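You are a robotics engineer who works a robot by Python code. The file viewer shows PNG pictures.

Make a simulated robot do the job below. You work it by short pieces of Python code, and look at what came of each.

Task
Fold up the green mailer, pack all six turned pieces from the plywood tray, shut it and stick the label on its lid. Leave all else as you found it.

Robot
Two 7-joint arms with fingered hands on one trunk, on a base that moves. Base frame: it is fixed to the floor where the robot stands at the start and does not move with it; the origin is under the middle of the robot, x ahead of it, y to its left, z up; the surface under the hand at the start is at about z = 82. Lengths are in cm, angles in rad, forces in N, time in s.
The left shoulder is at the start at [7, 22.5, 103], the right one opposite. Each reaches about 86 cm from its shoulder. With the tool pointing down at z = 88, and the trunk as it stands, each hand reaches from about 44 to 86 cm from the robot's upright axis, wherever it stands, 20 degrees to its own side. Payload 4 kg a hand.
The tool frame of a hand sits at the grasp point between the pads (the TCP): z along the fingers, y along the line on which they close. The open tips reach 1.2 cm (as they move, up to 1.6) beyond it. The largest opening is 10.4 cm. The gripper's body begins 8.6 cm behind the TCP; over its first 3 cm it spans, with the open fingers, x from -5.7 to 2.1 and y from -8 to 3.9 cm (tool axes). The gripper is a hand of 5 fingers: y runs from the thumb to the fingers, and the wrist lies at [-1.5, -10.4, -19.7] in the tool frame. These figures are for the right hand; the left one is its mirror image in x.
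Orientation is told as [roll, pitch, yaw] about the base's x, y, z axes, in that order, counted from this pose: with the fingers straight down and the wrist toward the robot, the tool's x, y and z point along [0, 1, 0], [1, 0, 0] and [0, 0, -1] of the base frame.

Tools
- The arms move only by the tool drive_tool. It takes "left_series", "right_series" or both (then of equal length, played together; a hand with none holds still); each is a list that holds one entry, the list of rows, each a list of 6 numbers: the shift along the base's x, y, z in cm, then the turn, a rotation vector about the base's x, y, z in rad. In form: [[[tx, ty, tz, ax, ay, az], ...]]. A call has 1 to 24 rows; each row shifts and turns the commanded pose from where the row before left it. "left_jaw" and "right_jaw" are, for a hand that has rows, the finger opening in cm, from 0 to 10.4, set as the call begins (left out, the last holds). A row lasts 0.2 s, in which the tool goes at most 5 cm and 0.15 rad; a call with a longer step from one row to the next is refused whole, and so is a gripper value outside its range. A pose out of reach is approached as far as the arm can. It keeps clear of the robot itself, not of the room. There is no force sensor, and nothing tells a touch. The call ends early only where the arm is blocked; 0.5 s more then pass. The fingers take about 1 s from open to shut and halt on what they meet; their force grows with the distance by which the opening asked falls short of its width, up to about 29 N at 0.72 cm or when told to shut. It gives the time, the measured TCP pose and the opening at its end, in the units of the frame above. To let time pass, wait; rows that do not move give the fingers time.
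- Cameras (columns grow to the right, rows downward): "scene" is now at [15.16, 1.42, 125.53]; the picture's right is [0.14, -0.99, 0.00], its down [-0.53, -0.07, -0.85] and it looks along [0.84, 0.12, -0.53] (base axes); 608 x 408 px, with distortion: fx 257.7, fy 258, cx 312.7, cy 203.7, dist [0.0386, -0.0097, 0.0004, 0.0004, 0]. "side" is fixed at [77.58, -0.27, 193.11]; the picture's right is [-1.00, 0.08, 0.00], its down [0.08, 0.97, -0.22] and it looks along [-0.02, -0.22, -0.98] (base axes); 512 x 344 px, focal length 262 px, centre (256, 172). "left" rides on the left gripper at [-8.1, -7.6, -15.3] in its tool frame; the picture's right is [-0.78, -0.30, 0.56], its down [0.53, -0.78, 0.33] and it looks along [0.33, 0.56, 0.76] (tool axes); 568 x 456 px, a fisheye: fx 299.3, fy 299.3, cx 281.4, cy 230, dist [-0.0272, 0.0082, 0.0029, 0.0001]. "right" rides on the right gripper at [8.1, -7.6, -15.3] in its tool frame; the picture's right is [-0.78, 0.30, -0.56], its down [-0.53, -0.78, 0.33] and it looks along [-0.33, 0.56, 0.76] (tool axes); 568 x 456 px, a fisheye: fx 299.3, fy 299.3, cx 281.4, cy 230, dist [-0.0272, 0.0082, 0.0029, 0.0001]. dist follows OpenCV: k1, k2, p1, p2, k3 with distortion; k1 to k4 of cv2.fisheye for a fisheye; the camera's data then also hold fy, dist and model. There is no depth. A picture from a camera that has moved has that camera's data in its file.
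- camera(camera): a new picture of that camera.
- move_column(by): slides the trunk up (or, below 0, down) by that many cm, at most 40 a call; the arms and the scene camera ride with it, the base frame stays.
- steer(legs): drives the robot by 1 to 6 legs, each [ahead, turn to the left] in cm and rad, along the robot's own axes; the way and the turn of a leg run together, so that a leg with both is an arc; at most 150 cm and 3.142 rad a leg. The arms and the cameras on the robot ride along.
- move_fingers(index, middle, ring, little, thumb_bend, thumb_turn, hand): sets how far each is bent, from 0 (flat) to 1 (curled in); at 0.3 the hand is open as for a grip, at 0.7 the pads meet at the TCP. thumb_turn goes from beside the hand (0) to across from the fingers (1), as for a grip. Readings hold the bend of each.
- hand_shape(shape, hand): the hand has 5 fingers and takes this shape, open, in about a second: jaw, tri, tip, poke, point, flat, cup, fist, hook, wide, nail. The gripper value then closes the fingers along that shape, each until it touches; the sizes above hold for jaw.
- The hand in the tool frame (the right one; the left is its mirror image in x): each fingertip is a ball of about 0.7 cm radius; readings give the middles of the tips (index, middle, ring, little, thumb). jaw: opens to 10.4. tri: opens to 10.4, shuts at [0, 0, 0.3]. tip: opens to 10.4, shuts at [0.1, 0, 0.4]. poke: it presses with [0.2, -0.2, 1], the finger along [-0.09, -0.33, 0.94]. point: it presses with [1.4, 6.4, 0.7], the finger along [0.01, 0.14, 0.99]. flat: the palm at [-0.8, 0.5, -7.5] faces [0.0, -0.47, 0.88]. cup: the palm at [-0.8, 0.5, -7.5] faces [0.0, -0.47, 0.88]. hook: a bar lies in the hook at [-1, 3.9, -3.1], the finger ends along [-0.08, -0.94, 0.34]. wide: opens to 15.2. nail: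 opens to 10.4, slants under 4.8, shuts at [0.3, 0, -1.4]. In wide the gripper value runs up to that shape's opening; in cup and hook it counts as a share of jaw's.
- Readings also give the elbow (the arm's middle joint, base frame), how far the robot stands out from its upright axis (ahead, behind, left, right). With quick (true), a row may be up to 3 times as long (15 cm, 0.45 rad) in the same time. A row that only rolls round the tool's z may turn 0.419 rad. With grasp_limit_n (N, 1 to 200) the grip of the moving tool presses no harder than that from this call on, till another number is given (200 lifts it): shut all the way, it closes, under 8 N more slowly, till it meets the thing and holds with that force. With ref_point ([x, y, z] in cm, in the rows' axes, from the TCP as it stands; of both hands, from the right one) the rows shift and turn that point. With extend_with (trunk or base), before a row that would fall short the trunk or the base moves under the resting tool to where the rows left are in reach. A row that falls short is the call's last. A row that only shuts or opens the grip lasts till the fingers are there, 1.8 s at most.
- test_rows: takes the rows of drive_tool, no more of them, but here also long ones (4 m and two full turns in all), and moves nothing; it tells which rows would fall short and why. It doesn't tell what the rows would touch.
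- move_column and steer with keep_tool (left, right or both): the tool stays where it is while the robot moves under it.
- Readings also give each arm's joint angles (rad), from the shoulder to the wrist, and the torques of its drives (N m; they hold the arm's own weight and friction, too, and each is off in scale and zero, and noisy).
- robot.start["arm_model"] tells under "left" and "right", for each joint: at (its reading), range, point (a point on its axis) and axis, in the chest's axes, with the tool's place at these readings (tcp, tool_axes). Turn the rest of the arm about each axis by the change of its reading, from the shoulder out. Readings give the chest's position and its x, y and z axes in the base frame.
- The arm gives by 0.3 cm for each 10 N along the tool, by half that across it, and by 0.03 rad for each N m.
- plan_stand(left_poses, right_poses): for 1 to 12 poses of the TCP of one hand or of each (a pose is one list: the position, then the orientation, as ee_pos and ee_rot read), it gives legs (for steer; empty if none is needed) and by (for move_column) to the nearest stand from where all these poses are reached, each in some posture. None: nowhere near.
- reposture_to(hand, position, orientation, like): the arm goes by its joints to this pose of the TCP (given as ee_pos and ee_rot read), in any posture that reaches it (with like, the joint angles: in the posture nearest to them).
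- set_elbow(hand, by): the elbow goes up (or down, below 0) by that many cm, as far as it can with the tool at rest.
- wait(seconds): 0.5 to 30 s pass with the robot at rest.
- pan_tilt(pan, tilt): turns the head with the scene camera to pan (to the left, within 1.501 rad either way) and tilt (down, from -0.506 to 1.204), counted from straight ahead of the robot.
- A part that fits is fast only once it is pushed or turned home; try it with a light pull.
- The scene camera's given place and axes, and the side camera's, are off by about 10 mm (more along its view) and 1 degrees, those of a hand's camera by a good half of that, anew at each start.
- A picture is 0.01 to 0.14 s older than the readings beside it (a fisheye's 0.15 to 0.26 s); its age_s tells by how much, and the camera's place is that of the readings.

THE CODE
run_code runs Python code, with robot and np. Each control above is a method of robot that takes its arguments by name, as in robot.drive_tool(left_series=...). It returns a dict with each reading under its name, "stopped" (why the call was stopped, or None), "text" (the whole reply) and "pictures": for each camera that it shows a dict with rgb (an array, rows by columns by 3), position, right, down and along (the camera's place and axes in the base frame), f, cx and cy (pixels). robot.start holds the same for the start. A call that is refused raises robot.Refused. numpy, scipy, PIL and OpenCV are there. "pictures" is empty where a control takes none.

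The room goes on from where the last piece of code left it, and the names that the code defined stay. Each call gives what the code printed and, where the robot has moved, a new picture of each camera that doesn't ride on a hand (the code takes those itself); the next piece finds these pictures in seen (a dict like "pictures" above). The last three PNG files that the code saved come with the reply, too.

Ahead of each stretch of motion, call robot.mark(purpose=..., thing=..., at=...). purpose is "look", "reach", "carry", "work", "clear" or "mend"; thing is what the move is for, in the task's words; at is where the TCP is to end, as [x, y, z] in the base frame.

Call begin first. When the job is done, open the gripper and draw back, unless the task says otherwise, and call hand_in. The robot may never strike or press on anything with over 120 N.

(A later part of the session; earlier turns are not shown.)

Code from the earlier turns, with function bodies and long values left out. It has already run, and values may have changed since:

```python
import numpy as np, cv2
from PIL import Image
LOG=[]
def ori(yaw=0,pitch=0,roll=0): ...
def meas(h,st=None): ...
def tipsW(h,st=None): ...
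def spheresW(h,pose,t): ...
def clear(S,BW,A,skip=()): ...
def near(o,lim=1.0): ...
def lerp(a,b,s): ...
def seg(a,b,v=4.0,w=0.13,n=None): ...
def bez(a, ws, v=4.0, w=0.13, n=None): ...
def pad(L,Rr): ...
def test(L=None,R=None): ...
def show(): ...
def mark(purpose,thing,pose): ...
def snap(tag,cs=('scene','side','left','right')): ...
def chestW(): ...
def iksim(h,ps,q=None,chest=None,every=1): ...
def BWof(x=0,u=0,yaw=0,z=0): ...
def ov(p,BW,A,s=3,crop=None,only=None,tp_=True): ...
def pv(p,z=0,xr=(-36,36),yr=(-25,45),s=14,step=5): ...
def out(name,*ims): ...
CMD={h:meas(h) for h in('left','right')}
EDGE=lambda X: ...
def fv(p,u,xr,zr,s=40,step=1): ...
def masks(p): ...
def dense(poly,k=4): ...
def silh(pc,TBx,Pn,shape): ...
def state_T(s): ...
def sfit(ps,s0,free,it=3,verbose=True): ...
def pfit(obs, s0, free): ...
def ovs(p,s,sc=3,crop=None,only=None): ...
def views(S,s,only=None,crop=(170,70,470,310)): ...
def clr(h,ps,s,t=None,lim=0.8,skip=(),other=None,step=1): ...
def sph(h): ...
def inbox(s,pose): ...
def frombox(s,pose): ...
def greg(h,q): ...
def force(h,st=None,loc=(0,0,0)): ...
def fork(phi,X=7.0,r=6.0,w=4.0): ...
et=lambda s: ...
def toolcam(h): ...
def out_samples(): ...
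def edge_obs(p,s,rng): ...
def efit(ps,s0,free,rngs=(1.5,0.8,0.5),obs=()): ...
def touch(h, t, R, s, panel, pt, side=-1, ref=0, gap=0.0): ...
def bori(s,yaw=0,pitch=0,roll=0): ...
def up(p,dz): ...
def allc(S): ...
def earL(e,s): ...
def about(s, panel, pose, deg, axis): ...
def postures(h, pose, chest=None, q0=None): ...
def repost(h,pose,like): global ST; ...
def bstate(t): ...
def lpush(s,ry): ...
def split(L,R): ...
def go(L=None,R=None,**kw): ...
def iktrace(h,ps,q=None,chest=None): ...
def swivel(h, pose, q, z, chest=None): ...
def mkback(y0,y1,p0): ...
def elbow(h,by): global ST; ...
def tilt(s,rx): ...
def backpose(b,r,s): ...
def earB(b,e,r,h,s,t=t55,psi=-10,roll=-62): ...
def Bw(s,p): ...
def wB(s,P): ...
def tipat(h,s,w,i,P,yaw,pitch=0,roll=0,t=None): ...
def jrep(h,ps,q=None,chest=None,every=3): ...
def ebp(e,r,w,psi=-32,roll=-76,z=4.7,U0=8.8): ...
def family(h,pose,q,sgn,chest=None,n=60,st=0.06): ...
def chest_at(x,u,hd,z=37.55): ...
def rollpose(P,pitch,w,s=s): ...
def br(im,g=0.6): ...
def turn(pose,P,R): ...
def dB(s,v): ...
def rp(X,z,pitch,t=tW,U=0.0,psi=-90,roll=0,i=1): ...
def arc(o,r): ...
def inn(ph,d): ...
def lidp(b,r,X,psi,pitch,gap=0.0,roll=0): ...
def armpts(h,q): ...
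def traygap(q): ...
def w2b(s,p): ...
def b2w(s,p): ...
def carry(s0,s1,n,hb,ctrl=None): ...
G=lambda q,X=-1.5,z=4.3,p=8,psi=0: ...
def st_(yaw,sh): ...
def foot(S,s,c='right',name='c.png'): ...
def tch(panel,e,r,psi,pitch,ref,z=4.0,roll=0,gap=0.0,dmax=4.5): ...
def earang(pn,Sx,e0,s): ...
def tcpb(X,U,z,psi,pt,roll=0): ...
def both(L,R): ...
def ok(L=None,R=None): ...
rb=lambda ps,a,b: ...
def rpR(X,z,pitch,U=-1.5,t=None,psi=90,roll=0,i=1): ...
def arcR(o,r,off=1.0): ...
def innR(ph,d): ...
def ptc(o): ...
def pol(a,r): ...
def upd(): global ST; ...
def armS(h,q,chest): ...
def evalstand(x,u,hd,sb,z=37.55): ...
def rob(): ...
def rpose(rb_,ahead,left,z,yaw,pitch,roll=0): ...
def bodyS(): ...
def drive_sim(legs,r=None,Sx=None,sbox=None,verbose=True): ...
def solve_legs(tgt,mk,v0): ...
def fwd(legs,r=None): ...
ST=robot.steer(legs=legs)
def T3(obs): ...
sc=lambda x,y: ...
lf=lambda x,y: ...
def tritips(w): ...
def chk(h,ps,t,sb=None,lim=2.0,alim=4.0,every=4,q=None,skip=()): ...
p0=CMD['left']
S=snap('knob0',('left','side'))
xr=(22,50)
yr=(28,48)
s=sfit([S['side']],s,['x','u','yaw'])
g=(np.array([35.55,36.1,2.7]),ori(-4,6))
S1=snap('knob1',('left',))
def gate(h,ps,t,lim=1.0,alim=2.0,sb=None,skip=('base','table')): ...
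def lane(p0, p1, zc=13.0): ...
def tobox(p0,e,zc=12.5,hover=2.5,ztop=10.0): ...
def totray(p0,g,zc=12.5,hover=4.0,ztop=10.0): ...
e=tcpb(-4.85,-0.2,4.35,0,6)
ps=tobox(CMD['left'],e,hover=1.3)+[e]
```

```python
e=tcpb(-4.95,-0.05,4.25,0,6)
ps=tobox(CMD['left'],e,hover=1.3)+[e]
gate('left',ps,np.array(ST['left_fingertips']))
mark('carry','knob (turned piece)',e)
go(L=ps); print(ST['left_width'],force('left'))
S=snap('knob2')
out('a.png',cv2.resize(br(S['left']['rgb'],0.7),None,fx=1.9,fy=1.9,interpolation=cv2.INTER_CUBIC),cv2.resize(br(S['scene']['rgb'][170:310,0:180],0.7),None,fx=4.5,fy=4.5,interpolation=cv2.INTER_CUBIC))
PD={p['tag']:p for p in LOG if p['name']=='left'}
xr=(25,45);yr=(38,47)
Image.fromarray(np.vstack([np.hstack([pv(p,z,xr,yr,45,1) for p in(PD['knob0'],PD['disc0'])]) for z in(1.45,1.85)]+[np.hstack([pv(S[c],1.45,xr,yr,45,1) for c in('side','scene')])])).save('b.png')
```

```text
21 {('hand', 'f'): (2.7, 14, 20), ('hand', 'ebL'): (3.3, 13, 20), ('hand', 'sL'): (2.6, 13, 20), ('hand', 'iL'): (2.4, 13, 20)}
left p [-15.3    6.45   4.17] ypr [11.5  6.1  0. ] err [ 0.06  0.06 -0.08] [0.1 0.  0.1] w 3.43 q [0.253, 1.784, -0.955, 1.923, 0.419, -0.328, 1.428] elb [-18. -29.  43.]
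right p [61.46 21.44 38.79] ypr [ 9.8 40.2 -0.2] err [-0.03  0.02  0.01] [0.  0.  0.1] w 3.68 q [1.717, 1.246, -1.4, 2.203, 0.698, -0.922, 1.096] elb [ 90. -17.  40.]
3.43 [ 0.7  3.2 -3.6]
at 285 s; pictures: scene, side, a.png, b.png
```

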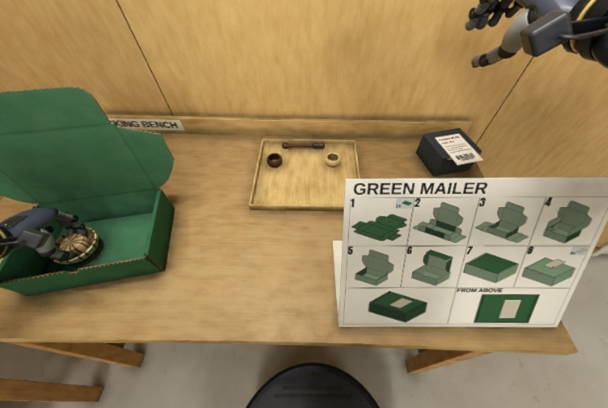

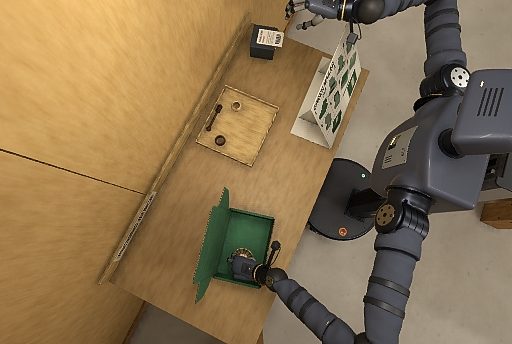

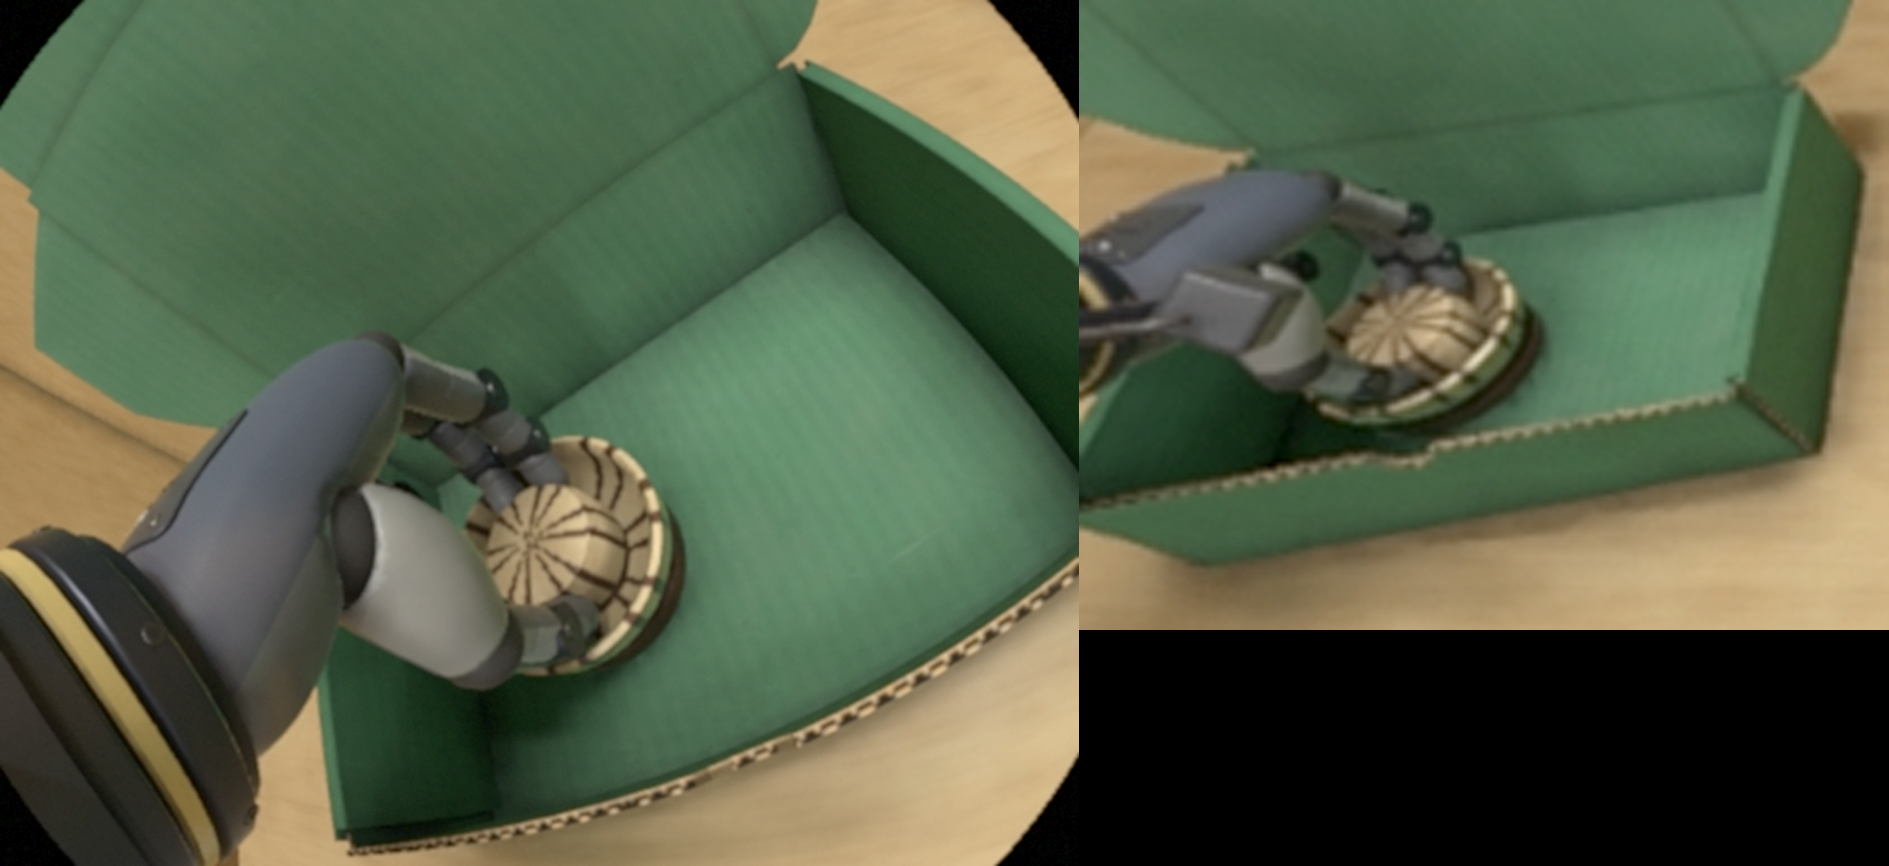

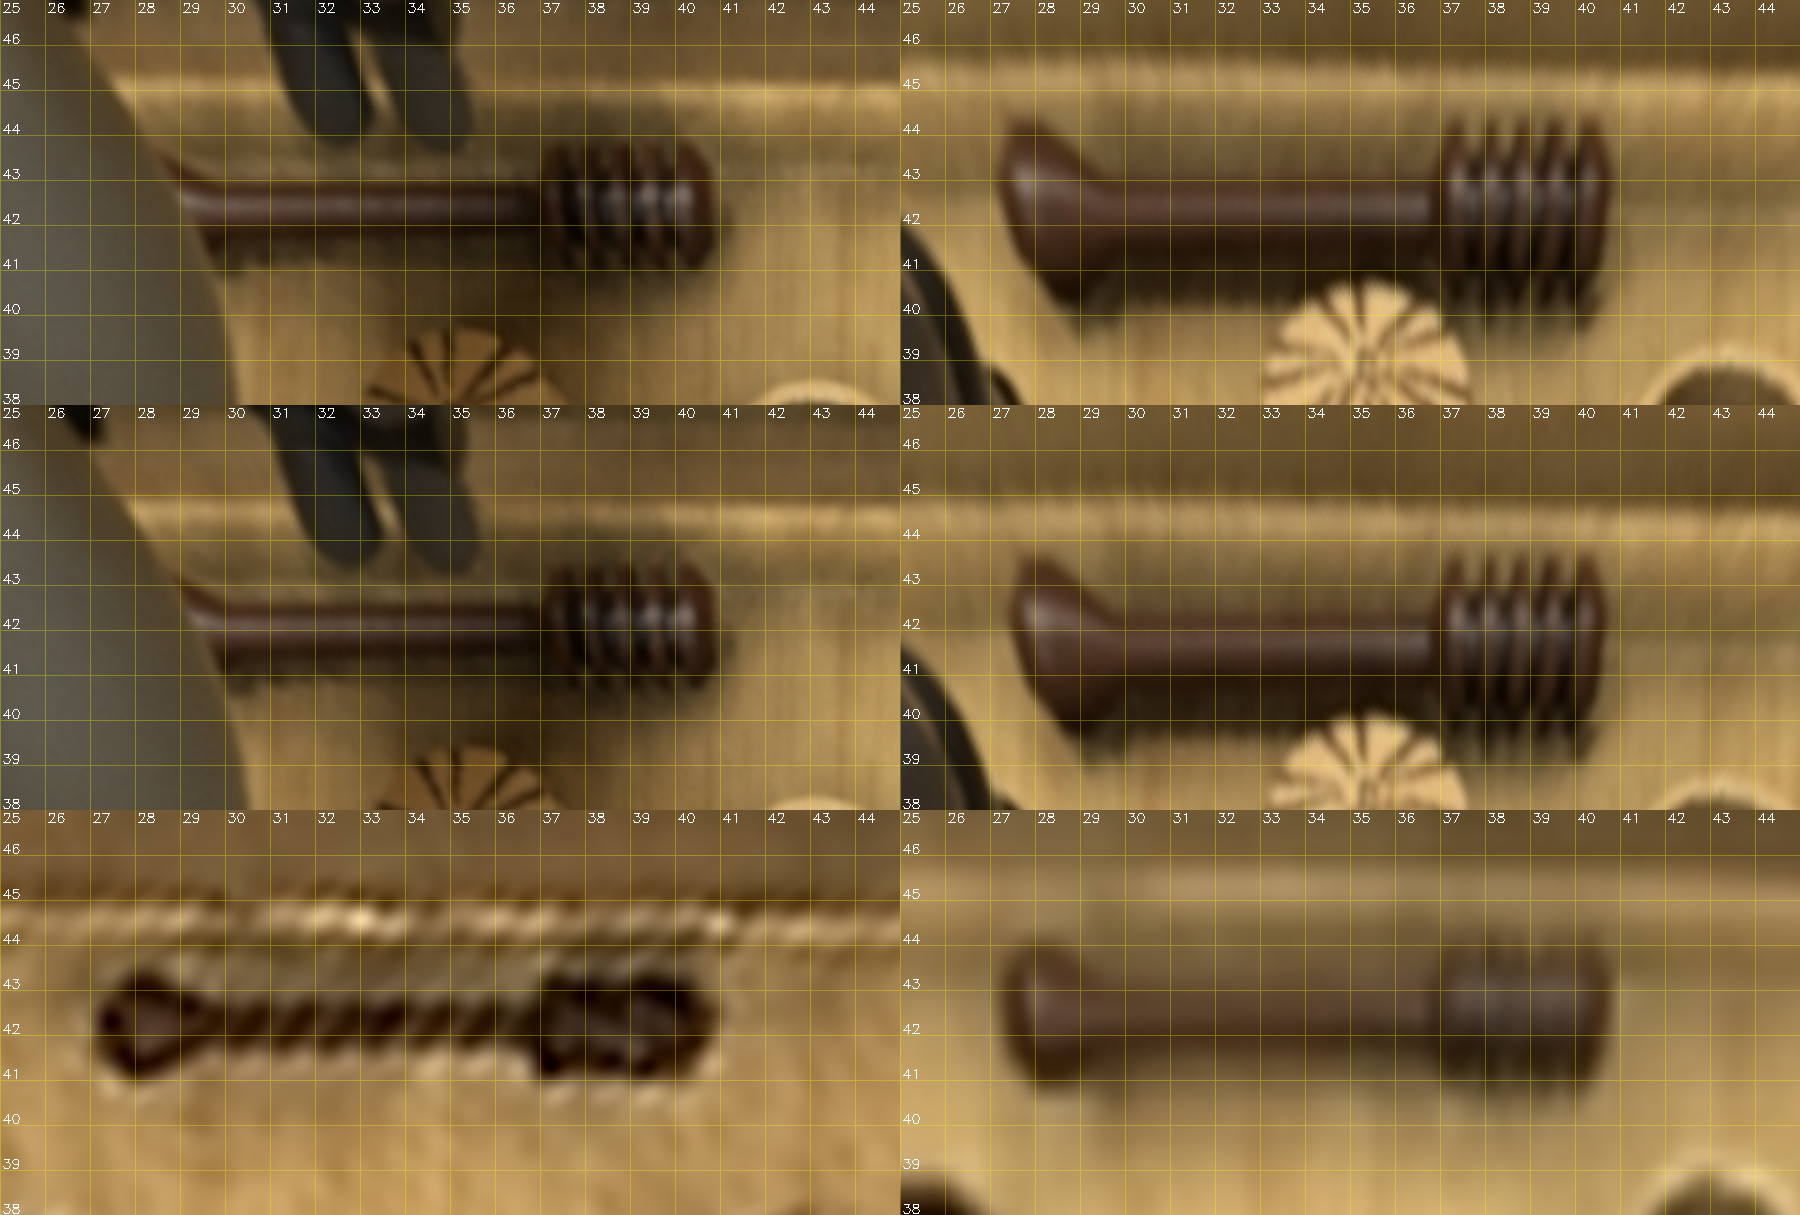

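```python
mark('clear','knob (turned piece)',up(CMD['left'],5))
p0=CMD['left']
go(L=[p0,p0,up(p0,1.2),up(p0,3.6)],lj=4.9,quiet=True)
g=(np.array([34.6,41.7,1.87]),ori(0,18))
ps=totray(CMD['left'],g,zc=9,hover=2.8)
gate('left',ps,tritips(4.9))
mark('reach','honey dipper (turned piece)',g)
go(L=ps,lj=1.8); print(ST['left_fingertips'])
S=snap('dip0',('left','side'))
xr=(25,45);yr=(36,48)
out('a.png',cv2.resize(S['left']['rgb'],None,fx=1.7,fy=1.7,interpolation=cv2.INTER_CUBIC),np.vstack([pv(S['left'],z,xr,yr,45,1) for z in(1.4,1.85)]))
foot(S,s,'side'); print(tipsW('left').round(2))
```

```text
17 {}
left p [34.57 41.58  4.63] ypr [ 0.1 17.8  0. ] err [-0.03 -0.12 -0.04] [-0.2 -0.   0.1] w 1.95 q [1.044, 0.023, -1.002, 0.817, 0.112, -0.852, 0.929] elb [16. -0. 22.]
right p [61.32 21.34 38.86] ypr [ 9.8 40.2 -0.2] err [-0.17 -0.08  0.08] [0.  0.  0.1] w 3.68 q [1.719, 1.244, -1.4, 2.203, 0.702, -0.922, 1.094] elb [ 90. -18.  40.]
[[-0.93, 1.55, 0.42], [0.93, 1.55, 0.37], [2.53, -0.71, -5.51], [3.59, -0.86, -6.17], [-0.05, -1.71, 0.27]]
[[35.5  43.19  4.7 ]
 [33.64 43.17  4.75]
 [32.04 39.21  9.66]
 [30.98 38.87 10.24]
 [34.62 40.04  3.85]]
at 291 s; pictures: scene, side, a.png, c.png
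```

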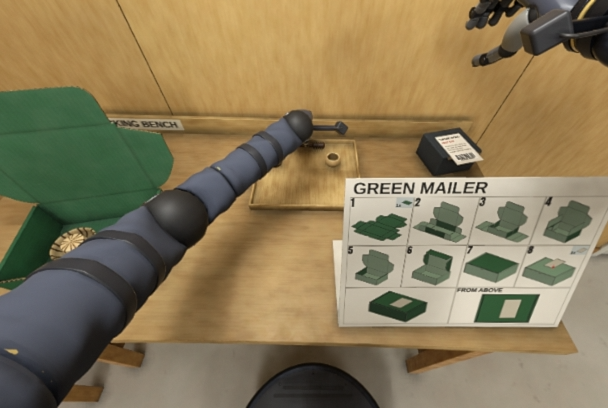

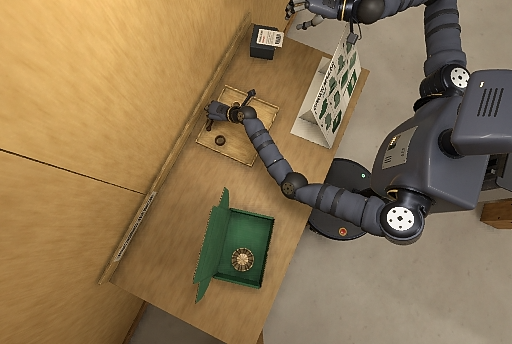

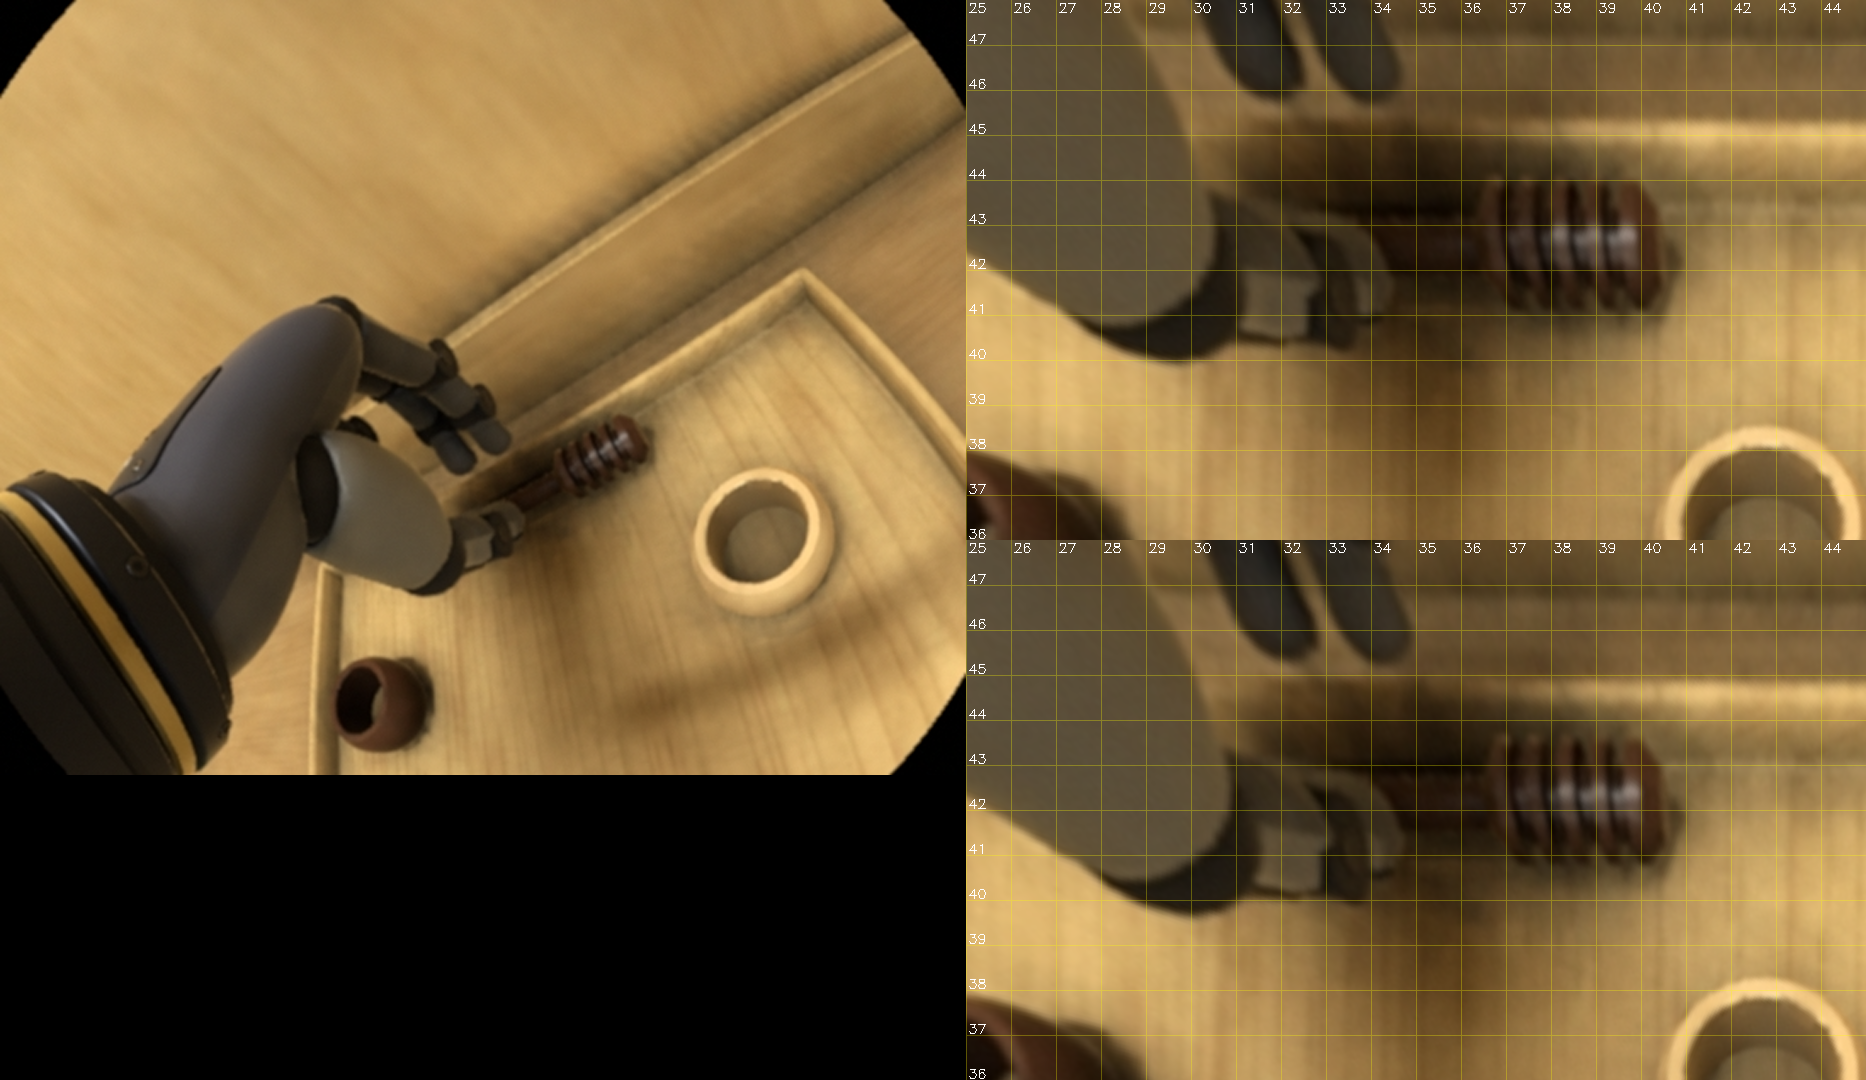

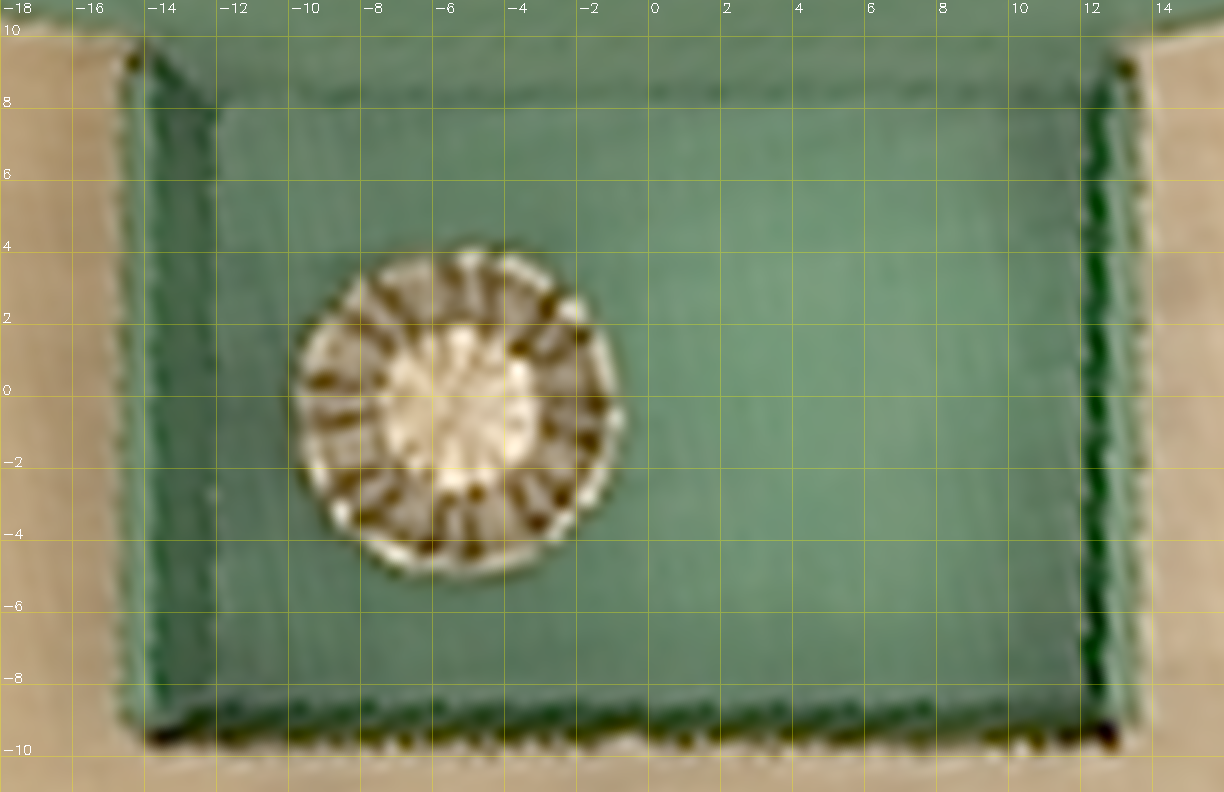

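```python
g=(np.array([34.3,42.08,1.88]),ori(0,18))
go(L=[up(g,1.5),up(g,0.6),g],quiet=True); print(meas('left')[0],force('left'),tipsW('left').round(2))
S=snap('dip1',('left',))
go(L=[CMD['left']],lj=0,grasp_limit_n=8,quiet=True); print(ST['left_fingertips'],ST['left_width'],force('left'))
S1=snap('dip2',('left',))
out('a.png',*[cv2.resize(br(x['left']['rgb'][130:400,180:480],0.7),None,fx=3.2,fy=3.2,interpolation=cv2.INTER_CUBIC) for x in(S,S1)])
for pt in(18,24,30):
  for U in(4.8,5.3,5.8):
    e=tcpb(3.4,U,1.6,0,pt); print(pt,U,near(clear(spheresW('left',e,tritips(2.2)),state_T(s),s),2.0))
```

```text
[34.244 42.02   2.14 ] [ 0.3 -1.5  3.1] [[35.17 43.63  2.22]
 [33.31 43.61  2.26]
 [31.7  39.65  7.16]
 [30.64 39.31  7.74]
 [34.24 40.5   1.5 ]]
[[-1.0, 0.97, 0.48], [0.88, 0.98, 0.42], [2.53, -0.71, -5.51], [3.59, -0.86, -6.17], [0.02, -1.25, 0.36]] 0.53 [ 0.5 -1.9  3.1]
18 4.8 {'base': (0.0, 4), 'b': (0.3, 11), 'table': (0.3, 4), 'l': (1.2, 11)}
18 5.3 {'b': (-0.2, 11), 'base': (0.0, 4), 'table': (0.3, 4), 'l': (0.9, 11)}
18 5.8 {'b': (-0.7, 11), 'base': (0.0, 4), 'table': (0.3, 4), 'l': (0.4, 11)}
24 4.8 {'base': (-0.1, 4), 'table': (0.2, 4), 'b': (0.8, 11), 'l': (1.4, 11), 'f': (1.4, 21)}
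24 5.3 {'base': (-0.1, 4), 'table': (0.2, 4), 'b': (0.3, 11), 'l': (1.0, 11), 'f': (1.5, 21)}
24 5.8 {'b': (-0.2, 11), 'base': (-0.1, 4), 'table': (0.2, 4), 'l': (0.6, 11), 'f': (1.6, 21)}
30 4.8 {'base': (-0.3, 4), 'f': (-0.1, 21), 'table': (-0.0, 4), 'b': (1.4, 11), 'l': (1.7, 11), 'sR': (1.8, 22), 'iR': (1.9, 22), 'efR': (1.9, 22), 'oR': (1.9, 22)}
30 5.3 {'base': (-0.3, 4), 'f': (-0.0, 21), 'table': (-0.0, 4), 'b': (0.9, 11), 'l': (1.3, 11), 'sR': (1.5, 22), 'iR': (1.6, 22), 'efR': (1.7, 22), 'oR': (1.7, 22)}
30 5.8 {'base': (-0.3, 4), 'f': (-0.0, 21), 'table': (-0.0, 4), 'b': (0.4, 11), 'l': (0.8, 11), 'sR': (1.3, 22), 'iR': (1.5, 22), 'oR': (1.6, 22), 'efR': (1.6, 22)}
at 293 s; pictures: scene, side, a.png
```

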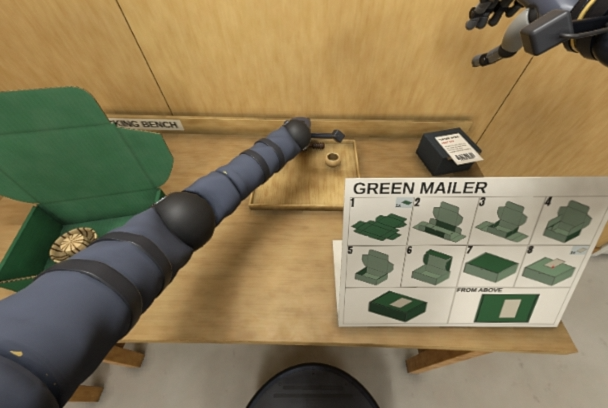

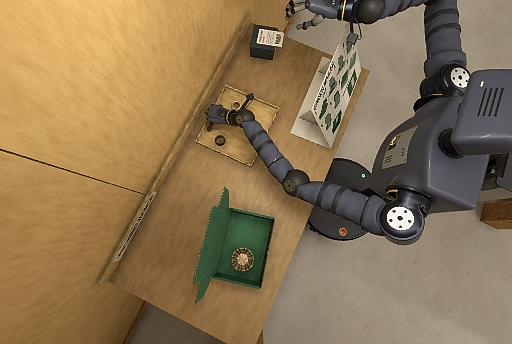

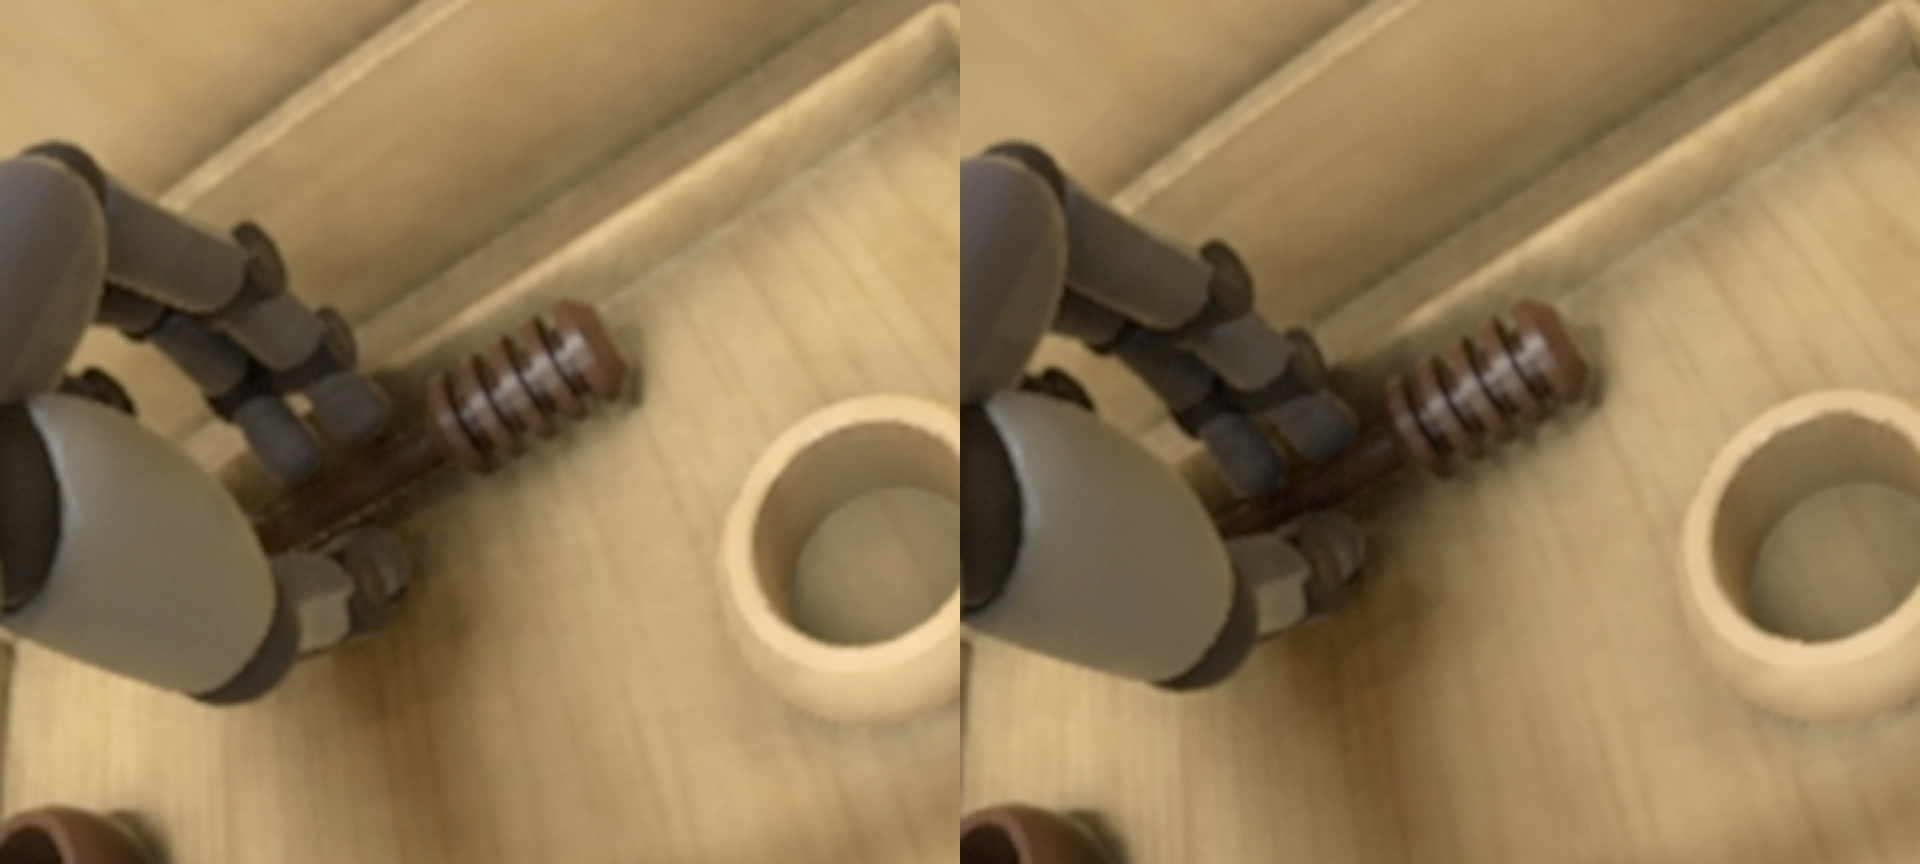

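```python
e=tcpb(3.3,4.85,1.85,0,22)
p0=CMD['left']
mark('carry','honey dipper (turned piece)',e)
go(L=[up(p0,0.8),up(p0,1.8),up(p0,3.2)],quiet=True); print(ST['left_width'],ST['left_fingertips'])
S=snap('dip3',('left',)); out('a.png',cv2.resize(br(S['left']['rgb'][130:400,180:480],0.7),None,fx=3.2,fy=3.2,interpolation=cv2.INTER_CUBIC))
a=CMD['left']; top=tcpb(3.3,3.2,9.5,0,20)
ps=bez(a,[up(a,6)]+lane(a,e,12)+[tcpb(4,0,16,0,20),top],v=4.4)+[tcpb(3.3,4.2,6.3,0,21),tcpb(3.3,4.75,3.8,0,22),up(e,0.7),e]
gate('left',ps,np.array(ST['left_fingertips']),lim=0.6); print([wB(s,p[0]).round(0).tolist() for p in ps])
```

```text
0.52 [[-0.9, 0.81, 0.41], [0.88, 0.98, 0.42], [2.41, -0.71, -6.28], [3.62, -0.72, -6.85], [-0.01, -1.09, 0.35]]
19 {('hand', 'f'): (2.2, 21, 18), ('hand', 'b'): (1.2, 11, 18), ('hand', 'l'): (1.5, 11, 16)}
[[49.0, 23.0, 8.0], [47.0, 19.0, 9.0], [45.0, 16.0, 10.0], [42.0, 12.0, 11.0], [39.0, 9.0, 12.0], [36.0, 6.0, 12.0], [33.0, 3.0, 13.0], [30.0, 0.0, 13.0], [26.0, -2.0, 14.0], [22.0, -3.0, 14.0], [17.0, -3.0, 14.0], [13.0, -3.0, 14.0], [9.0, -1.0, 13.0], [5.0, 1.0, 12.0], [3.0, 3.0, 10.0], [3.0, 4.0, 6.0], [3.0, 5.0, 4.0], [3.0, 5.0, 3.0], [3.0, 5.0, 2.0]]
at 294 s; pictures: scene, side, a.png
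```

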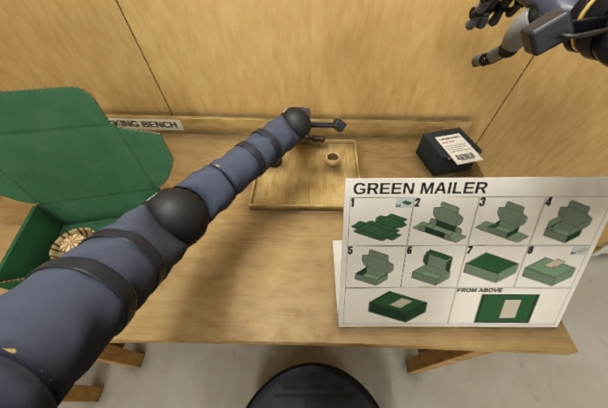

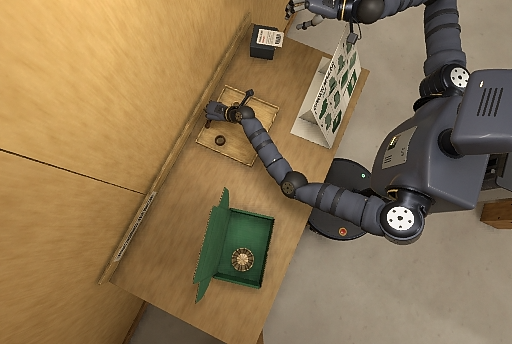

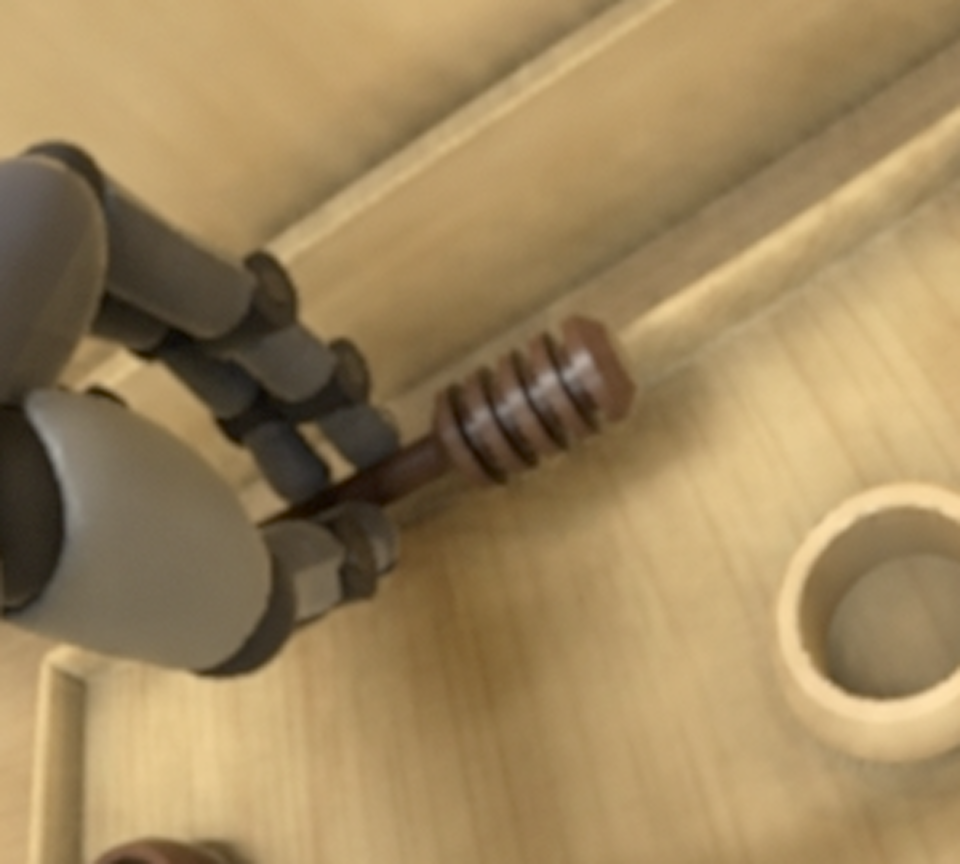

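```python
e=tcpb(3.3,5.15,1.85,0,22)
ps=bez(a,[up(a,6)]+lane(a,e,12)+[tcpb(4,0,16,0,20),top],v=4.4)+[tcpb(3.3,4.5,6.3,0,21),tcpb(3.3,5.1,3.8,0,22),up(e,0.7),e]
gate('left',ps,np.array(ST['left_fingertips']),lim=0.6)
go(L=ps); print(ST['left_width'],force('left'))
S=snap('dip4')
out('a.png',cv2.resize(br(S['left']['rgb'],0.7),None,fx=1.9,fy=1.9,interpolation=cv2.INTER_CUBIC),cv2.resize(br(S['scene']['rgb'][170:310,0:180],0.7),None,fx=4.5,fy=4.5,interpolation=cv2.INTER_CUBIC))
xr=(19,51);yr=(28,46)
out('b.png',pv(S['side'],2.0,xr,yr,28,2),pv(S['scene'],3.0,xr,yr,28,2))
```

```text
19 {('hand', 'f'): (2.2, 21, 18), ('hand', 'b'): (0.9, 11, 18), ('hand', 'l'): (1.1, 11, 16), ('hand', 'sR'): (3.4, 22, 18)}
left hand would fall short: row 10, 11 (row 10: joint 4 at its end (1 is at the shoulder); short by 0.9 cm and 0.0 rad; another posture of the arm reaches the last pose; with extend_with the robot looks for a place from which the rows are in reach)
Traceback (most recent call last):
  File "code169", line 4, in <module>
    go(L=ps); print(ST['left_width'],force('left'))
    ~~^^^^^^
  File "code42", line 14, in go
    if not ok(L,R): raise RuntimeError('out of reach; nothing moved')
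                    ^^^^^^^^^^^^^^^^^^^^^^^^^^^^^^^^^^^^^^^^^^^^^^^^^
RuntimeError: out of reach; nothing moved
at 294 s; pictures: scene, side
```

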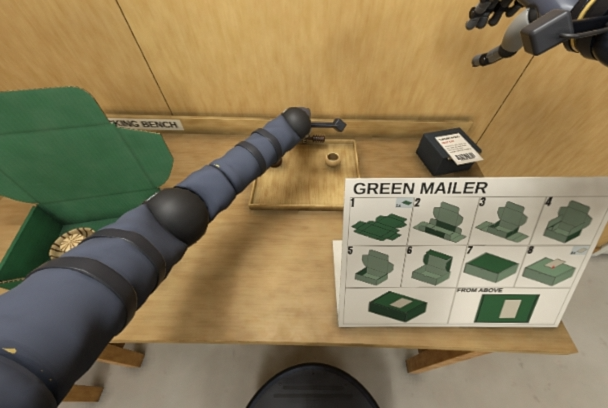

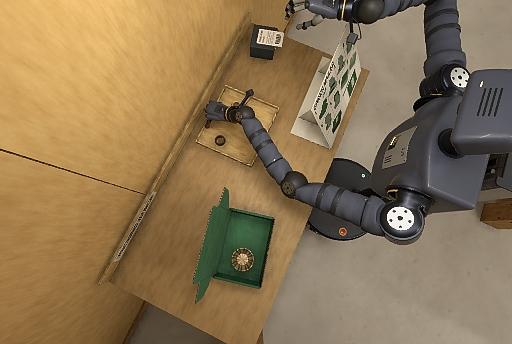

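```python
ps=bez(a,[up(a,6),(np.array([27.,20,12]),ori(2,10)),(np.array([17.,3,14]),ori(6,6)),tcpb(4,1.5,15.5,0,14),top],v=4.4)+[tcpb(3.3,4.5,6.3,0,21),tcpb(3.3,5.1,3.8,0,22),up(e,0.7),e]
gate('left',ps,np.array(ST['left_fingertips']),lim=0.6); print([wB(s,p[0]).round(0).tolist() for p in ps])
assert all(wB(s,p[0])[1]<5.5 for p in ps if 4<wB(s,p[0])[0]<27)
go(L=ps); print(ST['left_width'],force('left'))
S=snap('dip4')
out('a.png',cv2.resize(br(S['left']['rgb'],0.7),None,fx=1.9,fy=1.9,interpolation=cv2.INTER_CUBIC),cv2.resize(br(S['scene']['rgb'][170:310,0:180],0.7),None,fx=4.5,fy=4.5,interpolation=cv2.INTER_CUBIC))
xr=(19,51);yr=(28,46)
out('b.png',pv(S['side'],2.0,xr,yr,28,2),pv(S['scene'],3.0,xr,yr,28,2))
```

```text
19 {('hand', 'f'): (2.2, 21, 18), ('hand', 'b'): (0.9, 11, 18), ('hand', 'l'): (1.1, 11, 16), ('hand', 'sR'): (3.4, 22, 18)}
[[49.0, 23.0, 8.0], [47.0, 20.0, 9.0], [45.0, 16.0, 10.0], [42.0, 13.0, 11.0], [39.0, 10.0, 12.0], [36.0, 8.0, 12.0], [33.0, 5.0, 12.0], [30.0, 3.0, 13.0], [26.0, 1.0, 13.0], [22.0, 0.0, 13.0], [18.0, -0.0, 13.0], [14.0, -0.0, 13.0], [10.0, 0.0, 13.0], [6.0, 2.0, 12.0], [3.0, 3.0, 10.0], [3.0, 5.0, 6.0], [3.0, 5.0, 4.0], [3.0, 5.0, 3.0], [3.0, 5.0, 2.0]]
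left p [-8.33 13.27  1.79] ypr [11.4 21.9  0. ] err [-0.03  0.16 -0.06] [-0.1 -0.   0. ] w 0.45 q [0.192, 1.491, -0.853, 1.955, -0.208, -0.621, 1.813] elb [-18. -27.  34.]
right p [61.39 21.41 38.7 ] ypr [ 9.8 40.2 -0.2] err [-0.11 -0.01 -0.08] [0.  0.  0.1] w 3.68 q [1.724, 1.243, -1.398, 2.199, 0.71, -0.925, 1.087] elb [ 90. -17.  40.]
0.45 [ 1.4  0.3 -0.4]
at 298 s; pictures: scene, side, a.png, b.png
```

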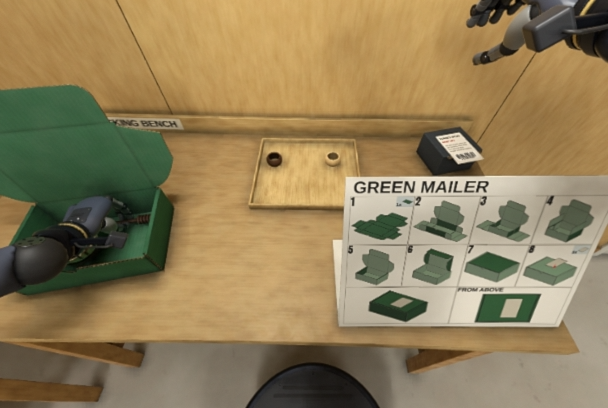

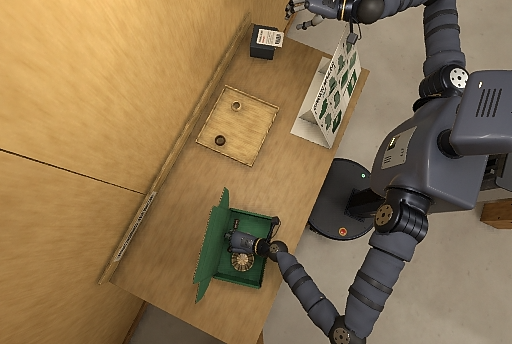

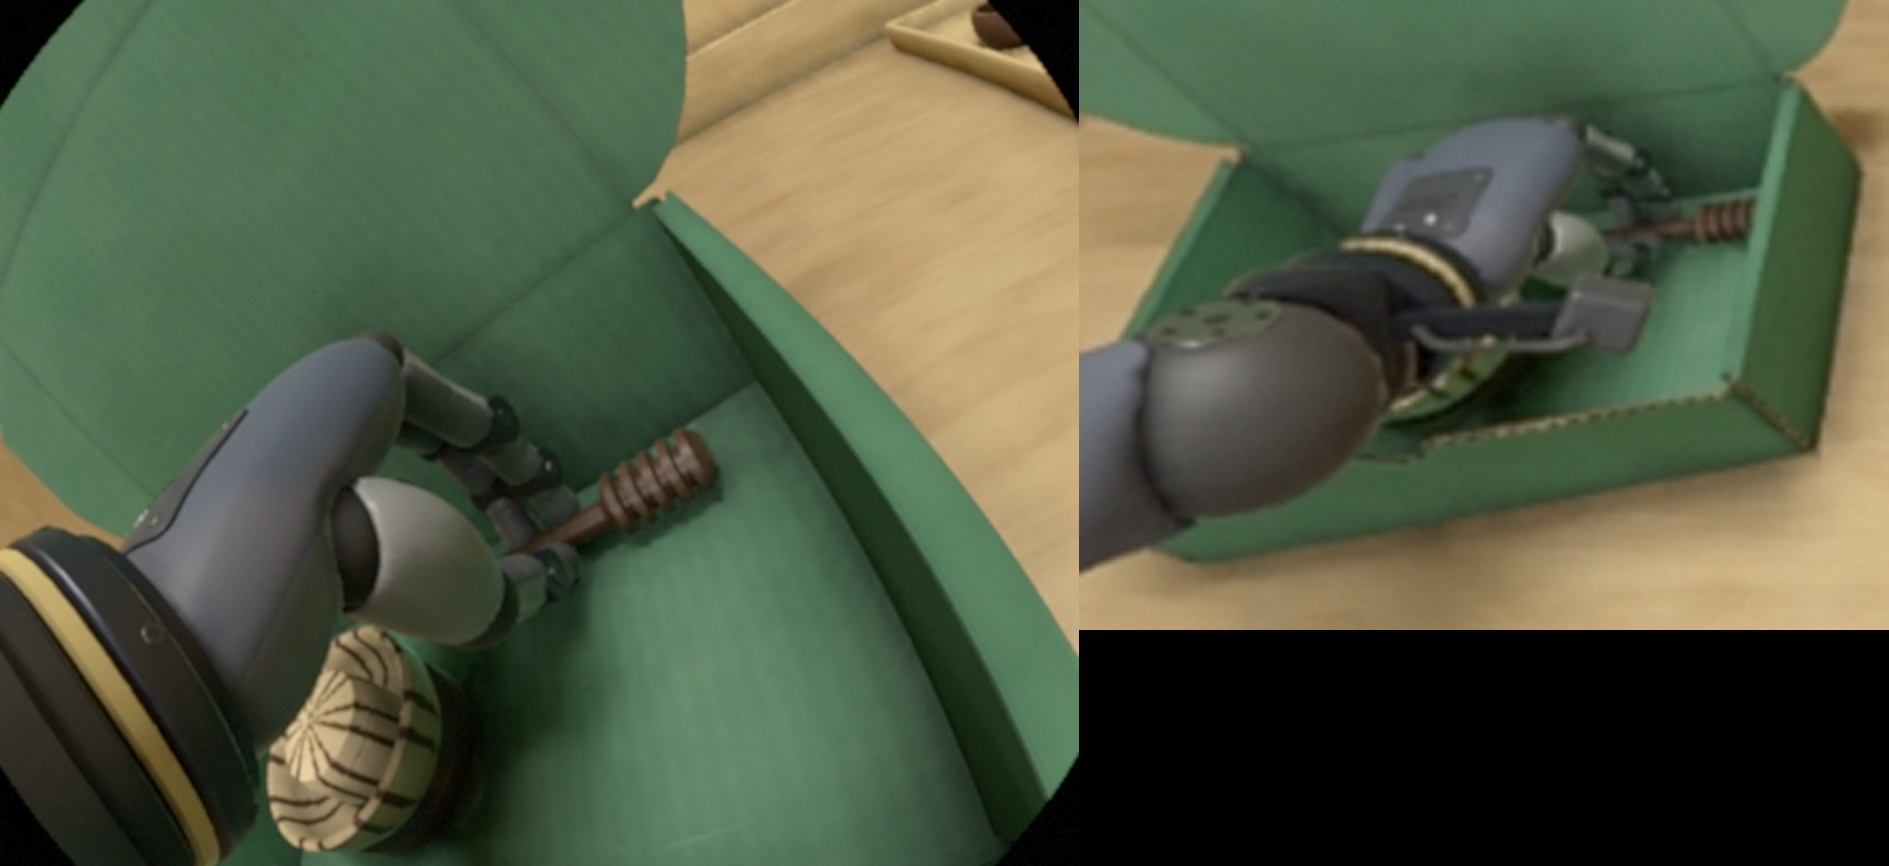

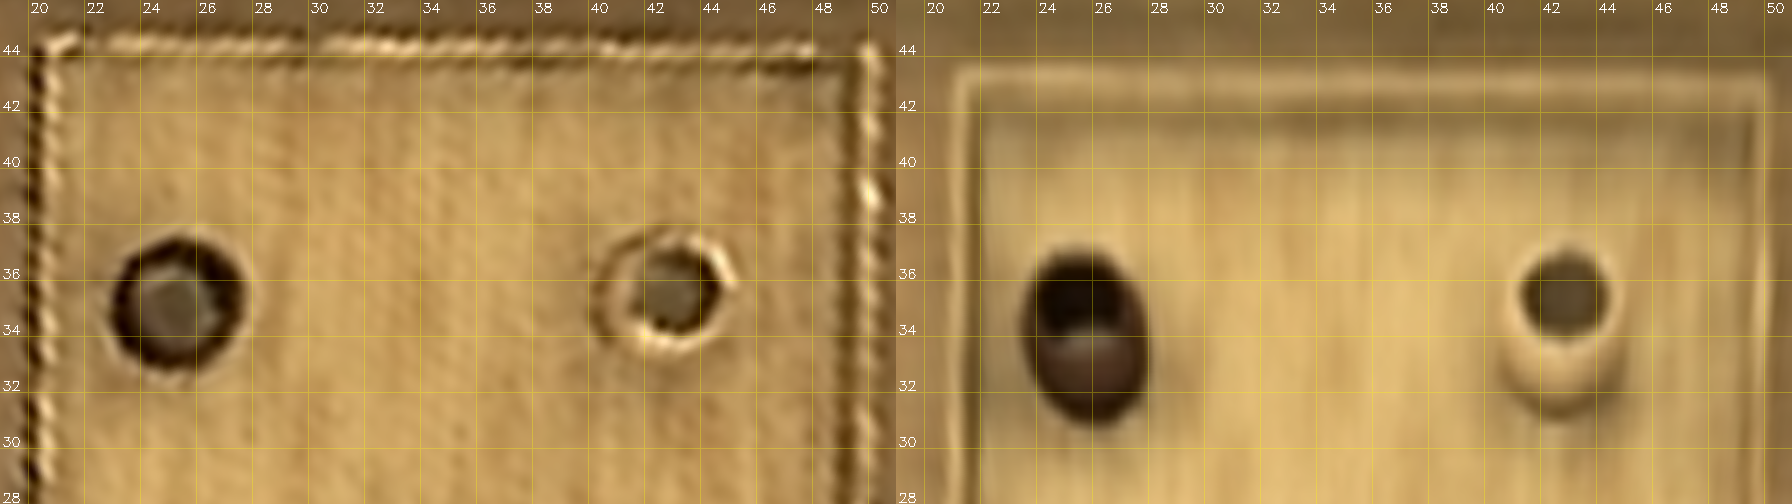

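```python
mark('clear','honey dipper (turned piece)',tcpb(3.3,3.2,9.5,0,14))
p0=CMD['left']
go(L=[p0,p0,tcpb(3.3,5.0,3.3,0,22),tcpb(3.3,4.2,6.3,0,19),tcpb(3.6,2.6,9.8,0,14)],lj=2.1,quiet=True)
g=(np.array([25.4,35.05,2.1]),ori(0,3))
a=CMD['left']
ps=bez(a,[tcpb(6,-0.5,16,0,8),(np.array([19.,0,15]),ori(6,3)),(np.array([25.,20,12]),ori(2,3)),up(g,9),up(g,3.2)],v=4.6)
gate('left',ps,tritips(6.4))
mark('reach','dark napkin ring (turned piece)',g)
go(L=ps,lj=6.4); print(ST['left_fingertips'])
S=snap('dr0',('left','side'))
xr=(19,47);yr=(28,46)
out('a.png',cv2.resize(S['left']['rgb'],None,fx=1.7,fy=1.7,interpolation=cv2.INTER_CUBIC),pv(S['left'],2.95,xr,yr,32,2))
foot(S,s,'side'); print(tipsW('left').round(2))
```

```text
12 {}
left p [25.61 35.06  5.5 ] ypr [-0.2  2.9  0.3] err [0.21 0.01 0.2 ] [-0.1  0.3 -0.2] w 6.32 q [0.969, 0.288, -0.885, 1.196, 0.422, -1.189, 0.684] elb [ 7. -2. 21.]
right p [61.4  21.43 38.67] ypr [ 9.8 40.2 -0.2] err [-0.09  0.01 -0.11] [0.  0.  0.1] w 3.68 q [1.717, 1.244, -1.4, 2.203, 0.7, -0.922, 1.094] elb [ 91. -17.  40.]
[[-0.88, 3.78, 0.4], [0.86, 3.86, 0.35], [2.5, -0.68, -5.49], [3.72, -0.74, -6.2], [-0.04, -3.95, 0.36]]
[[26.5  38.85  5.28]
 [24.76 38.93  5.35]
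 [23.14 34.11 10.96]
 [21.93 34.02 11.68]
 [25.64 31.13  4.94]]
at 303 s; pictures: scene, side, a.png, c.png
```

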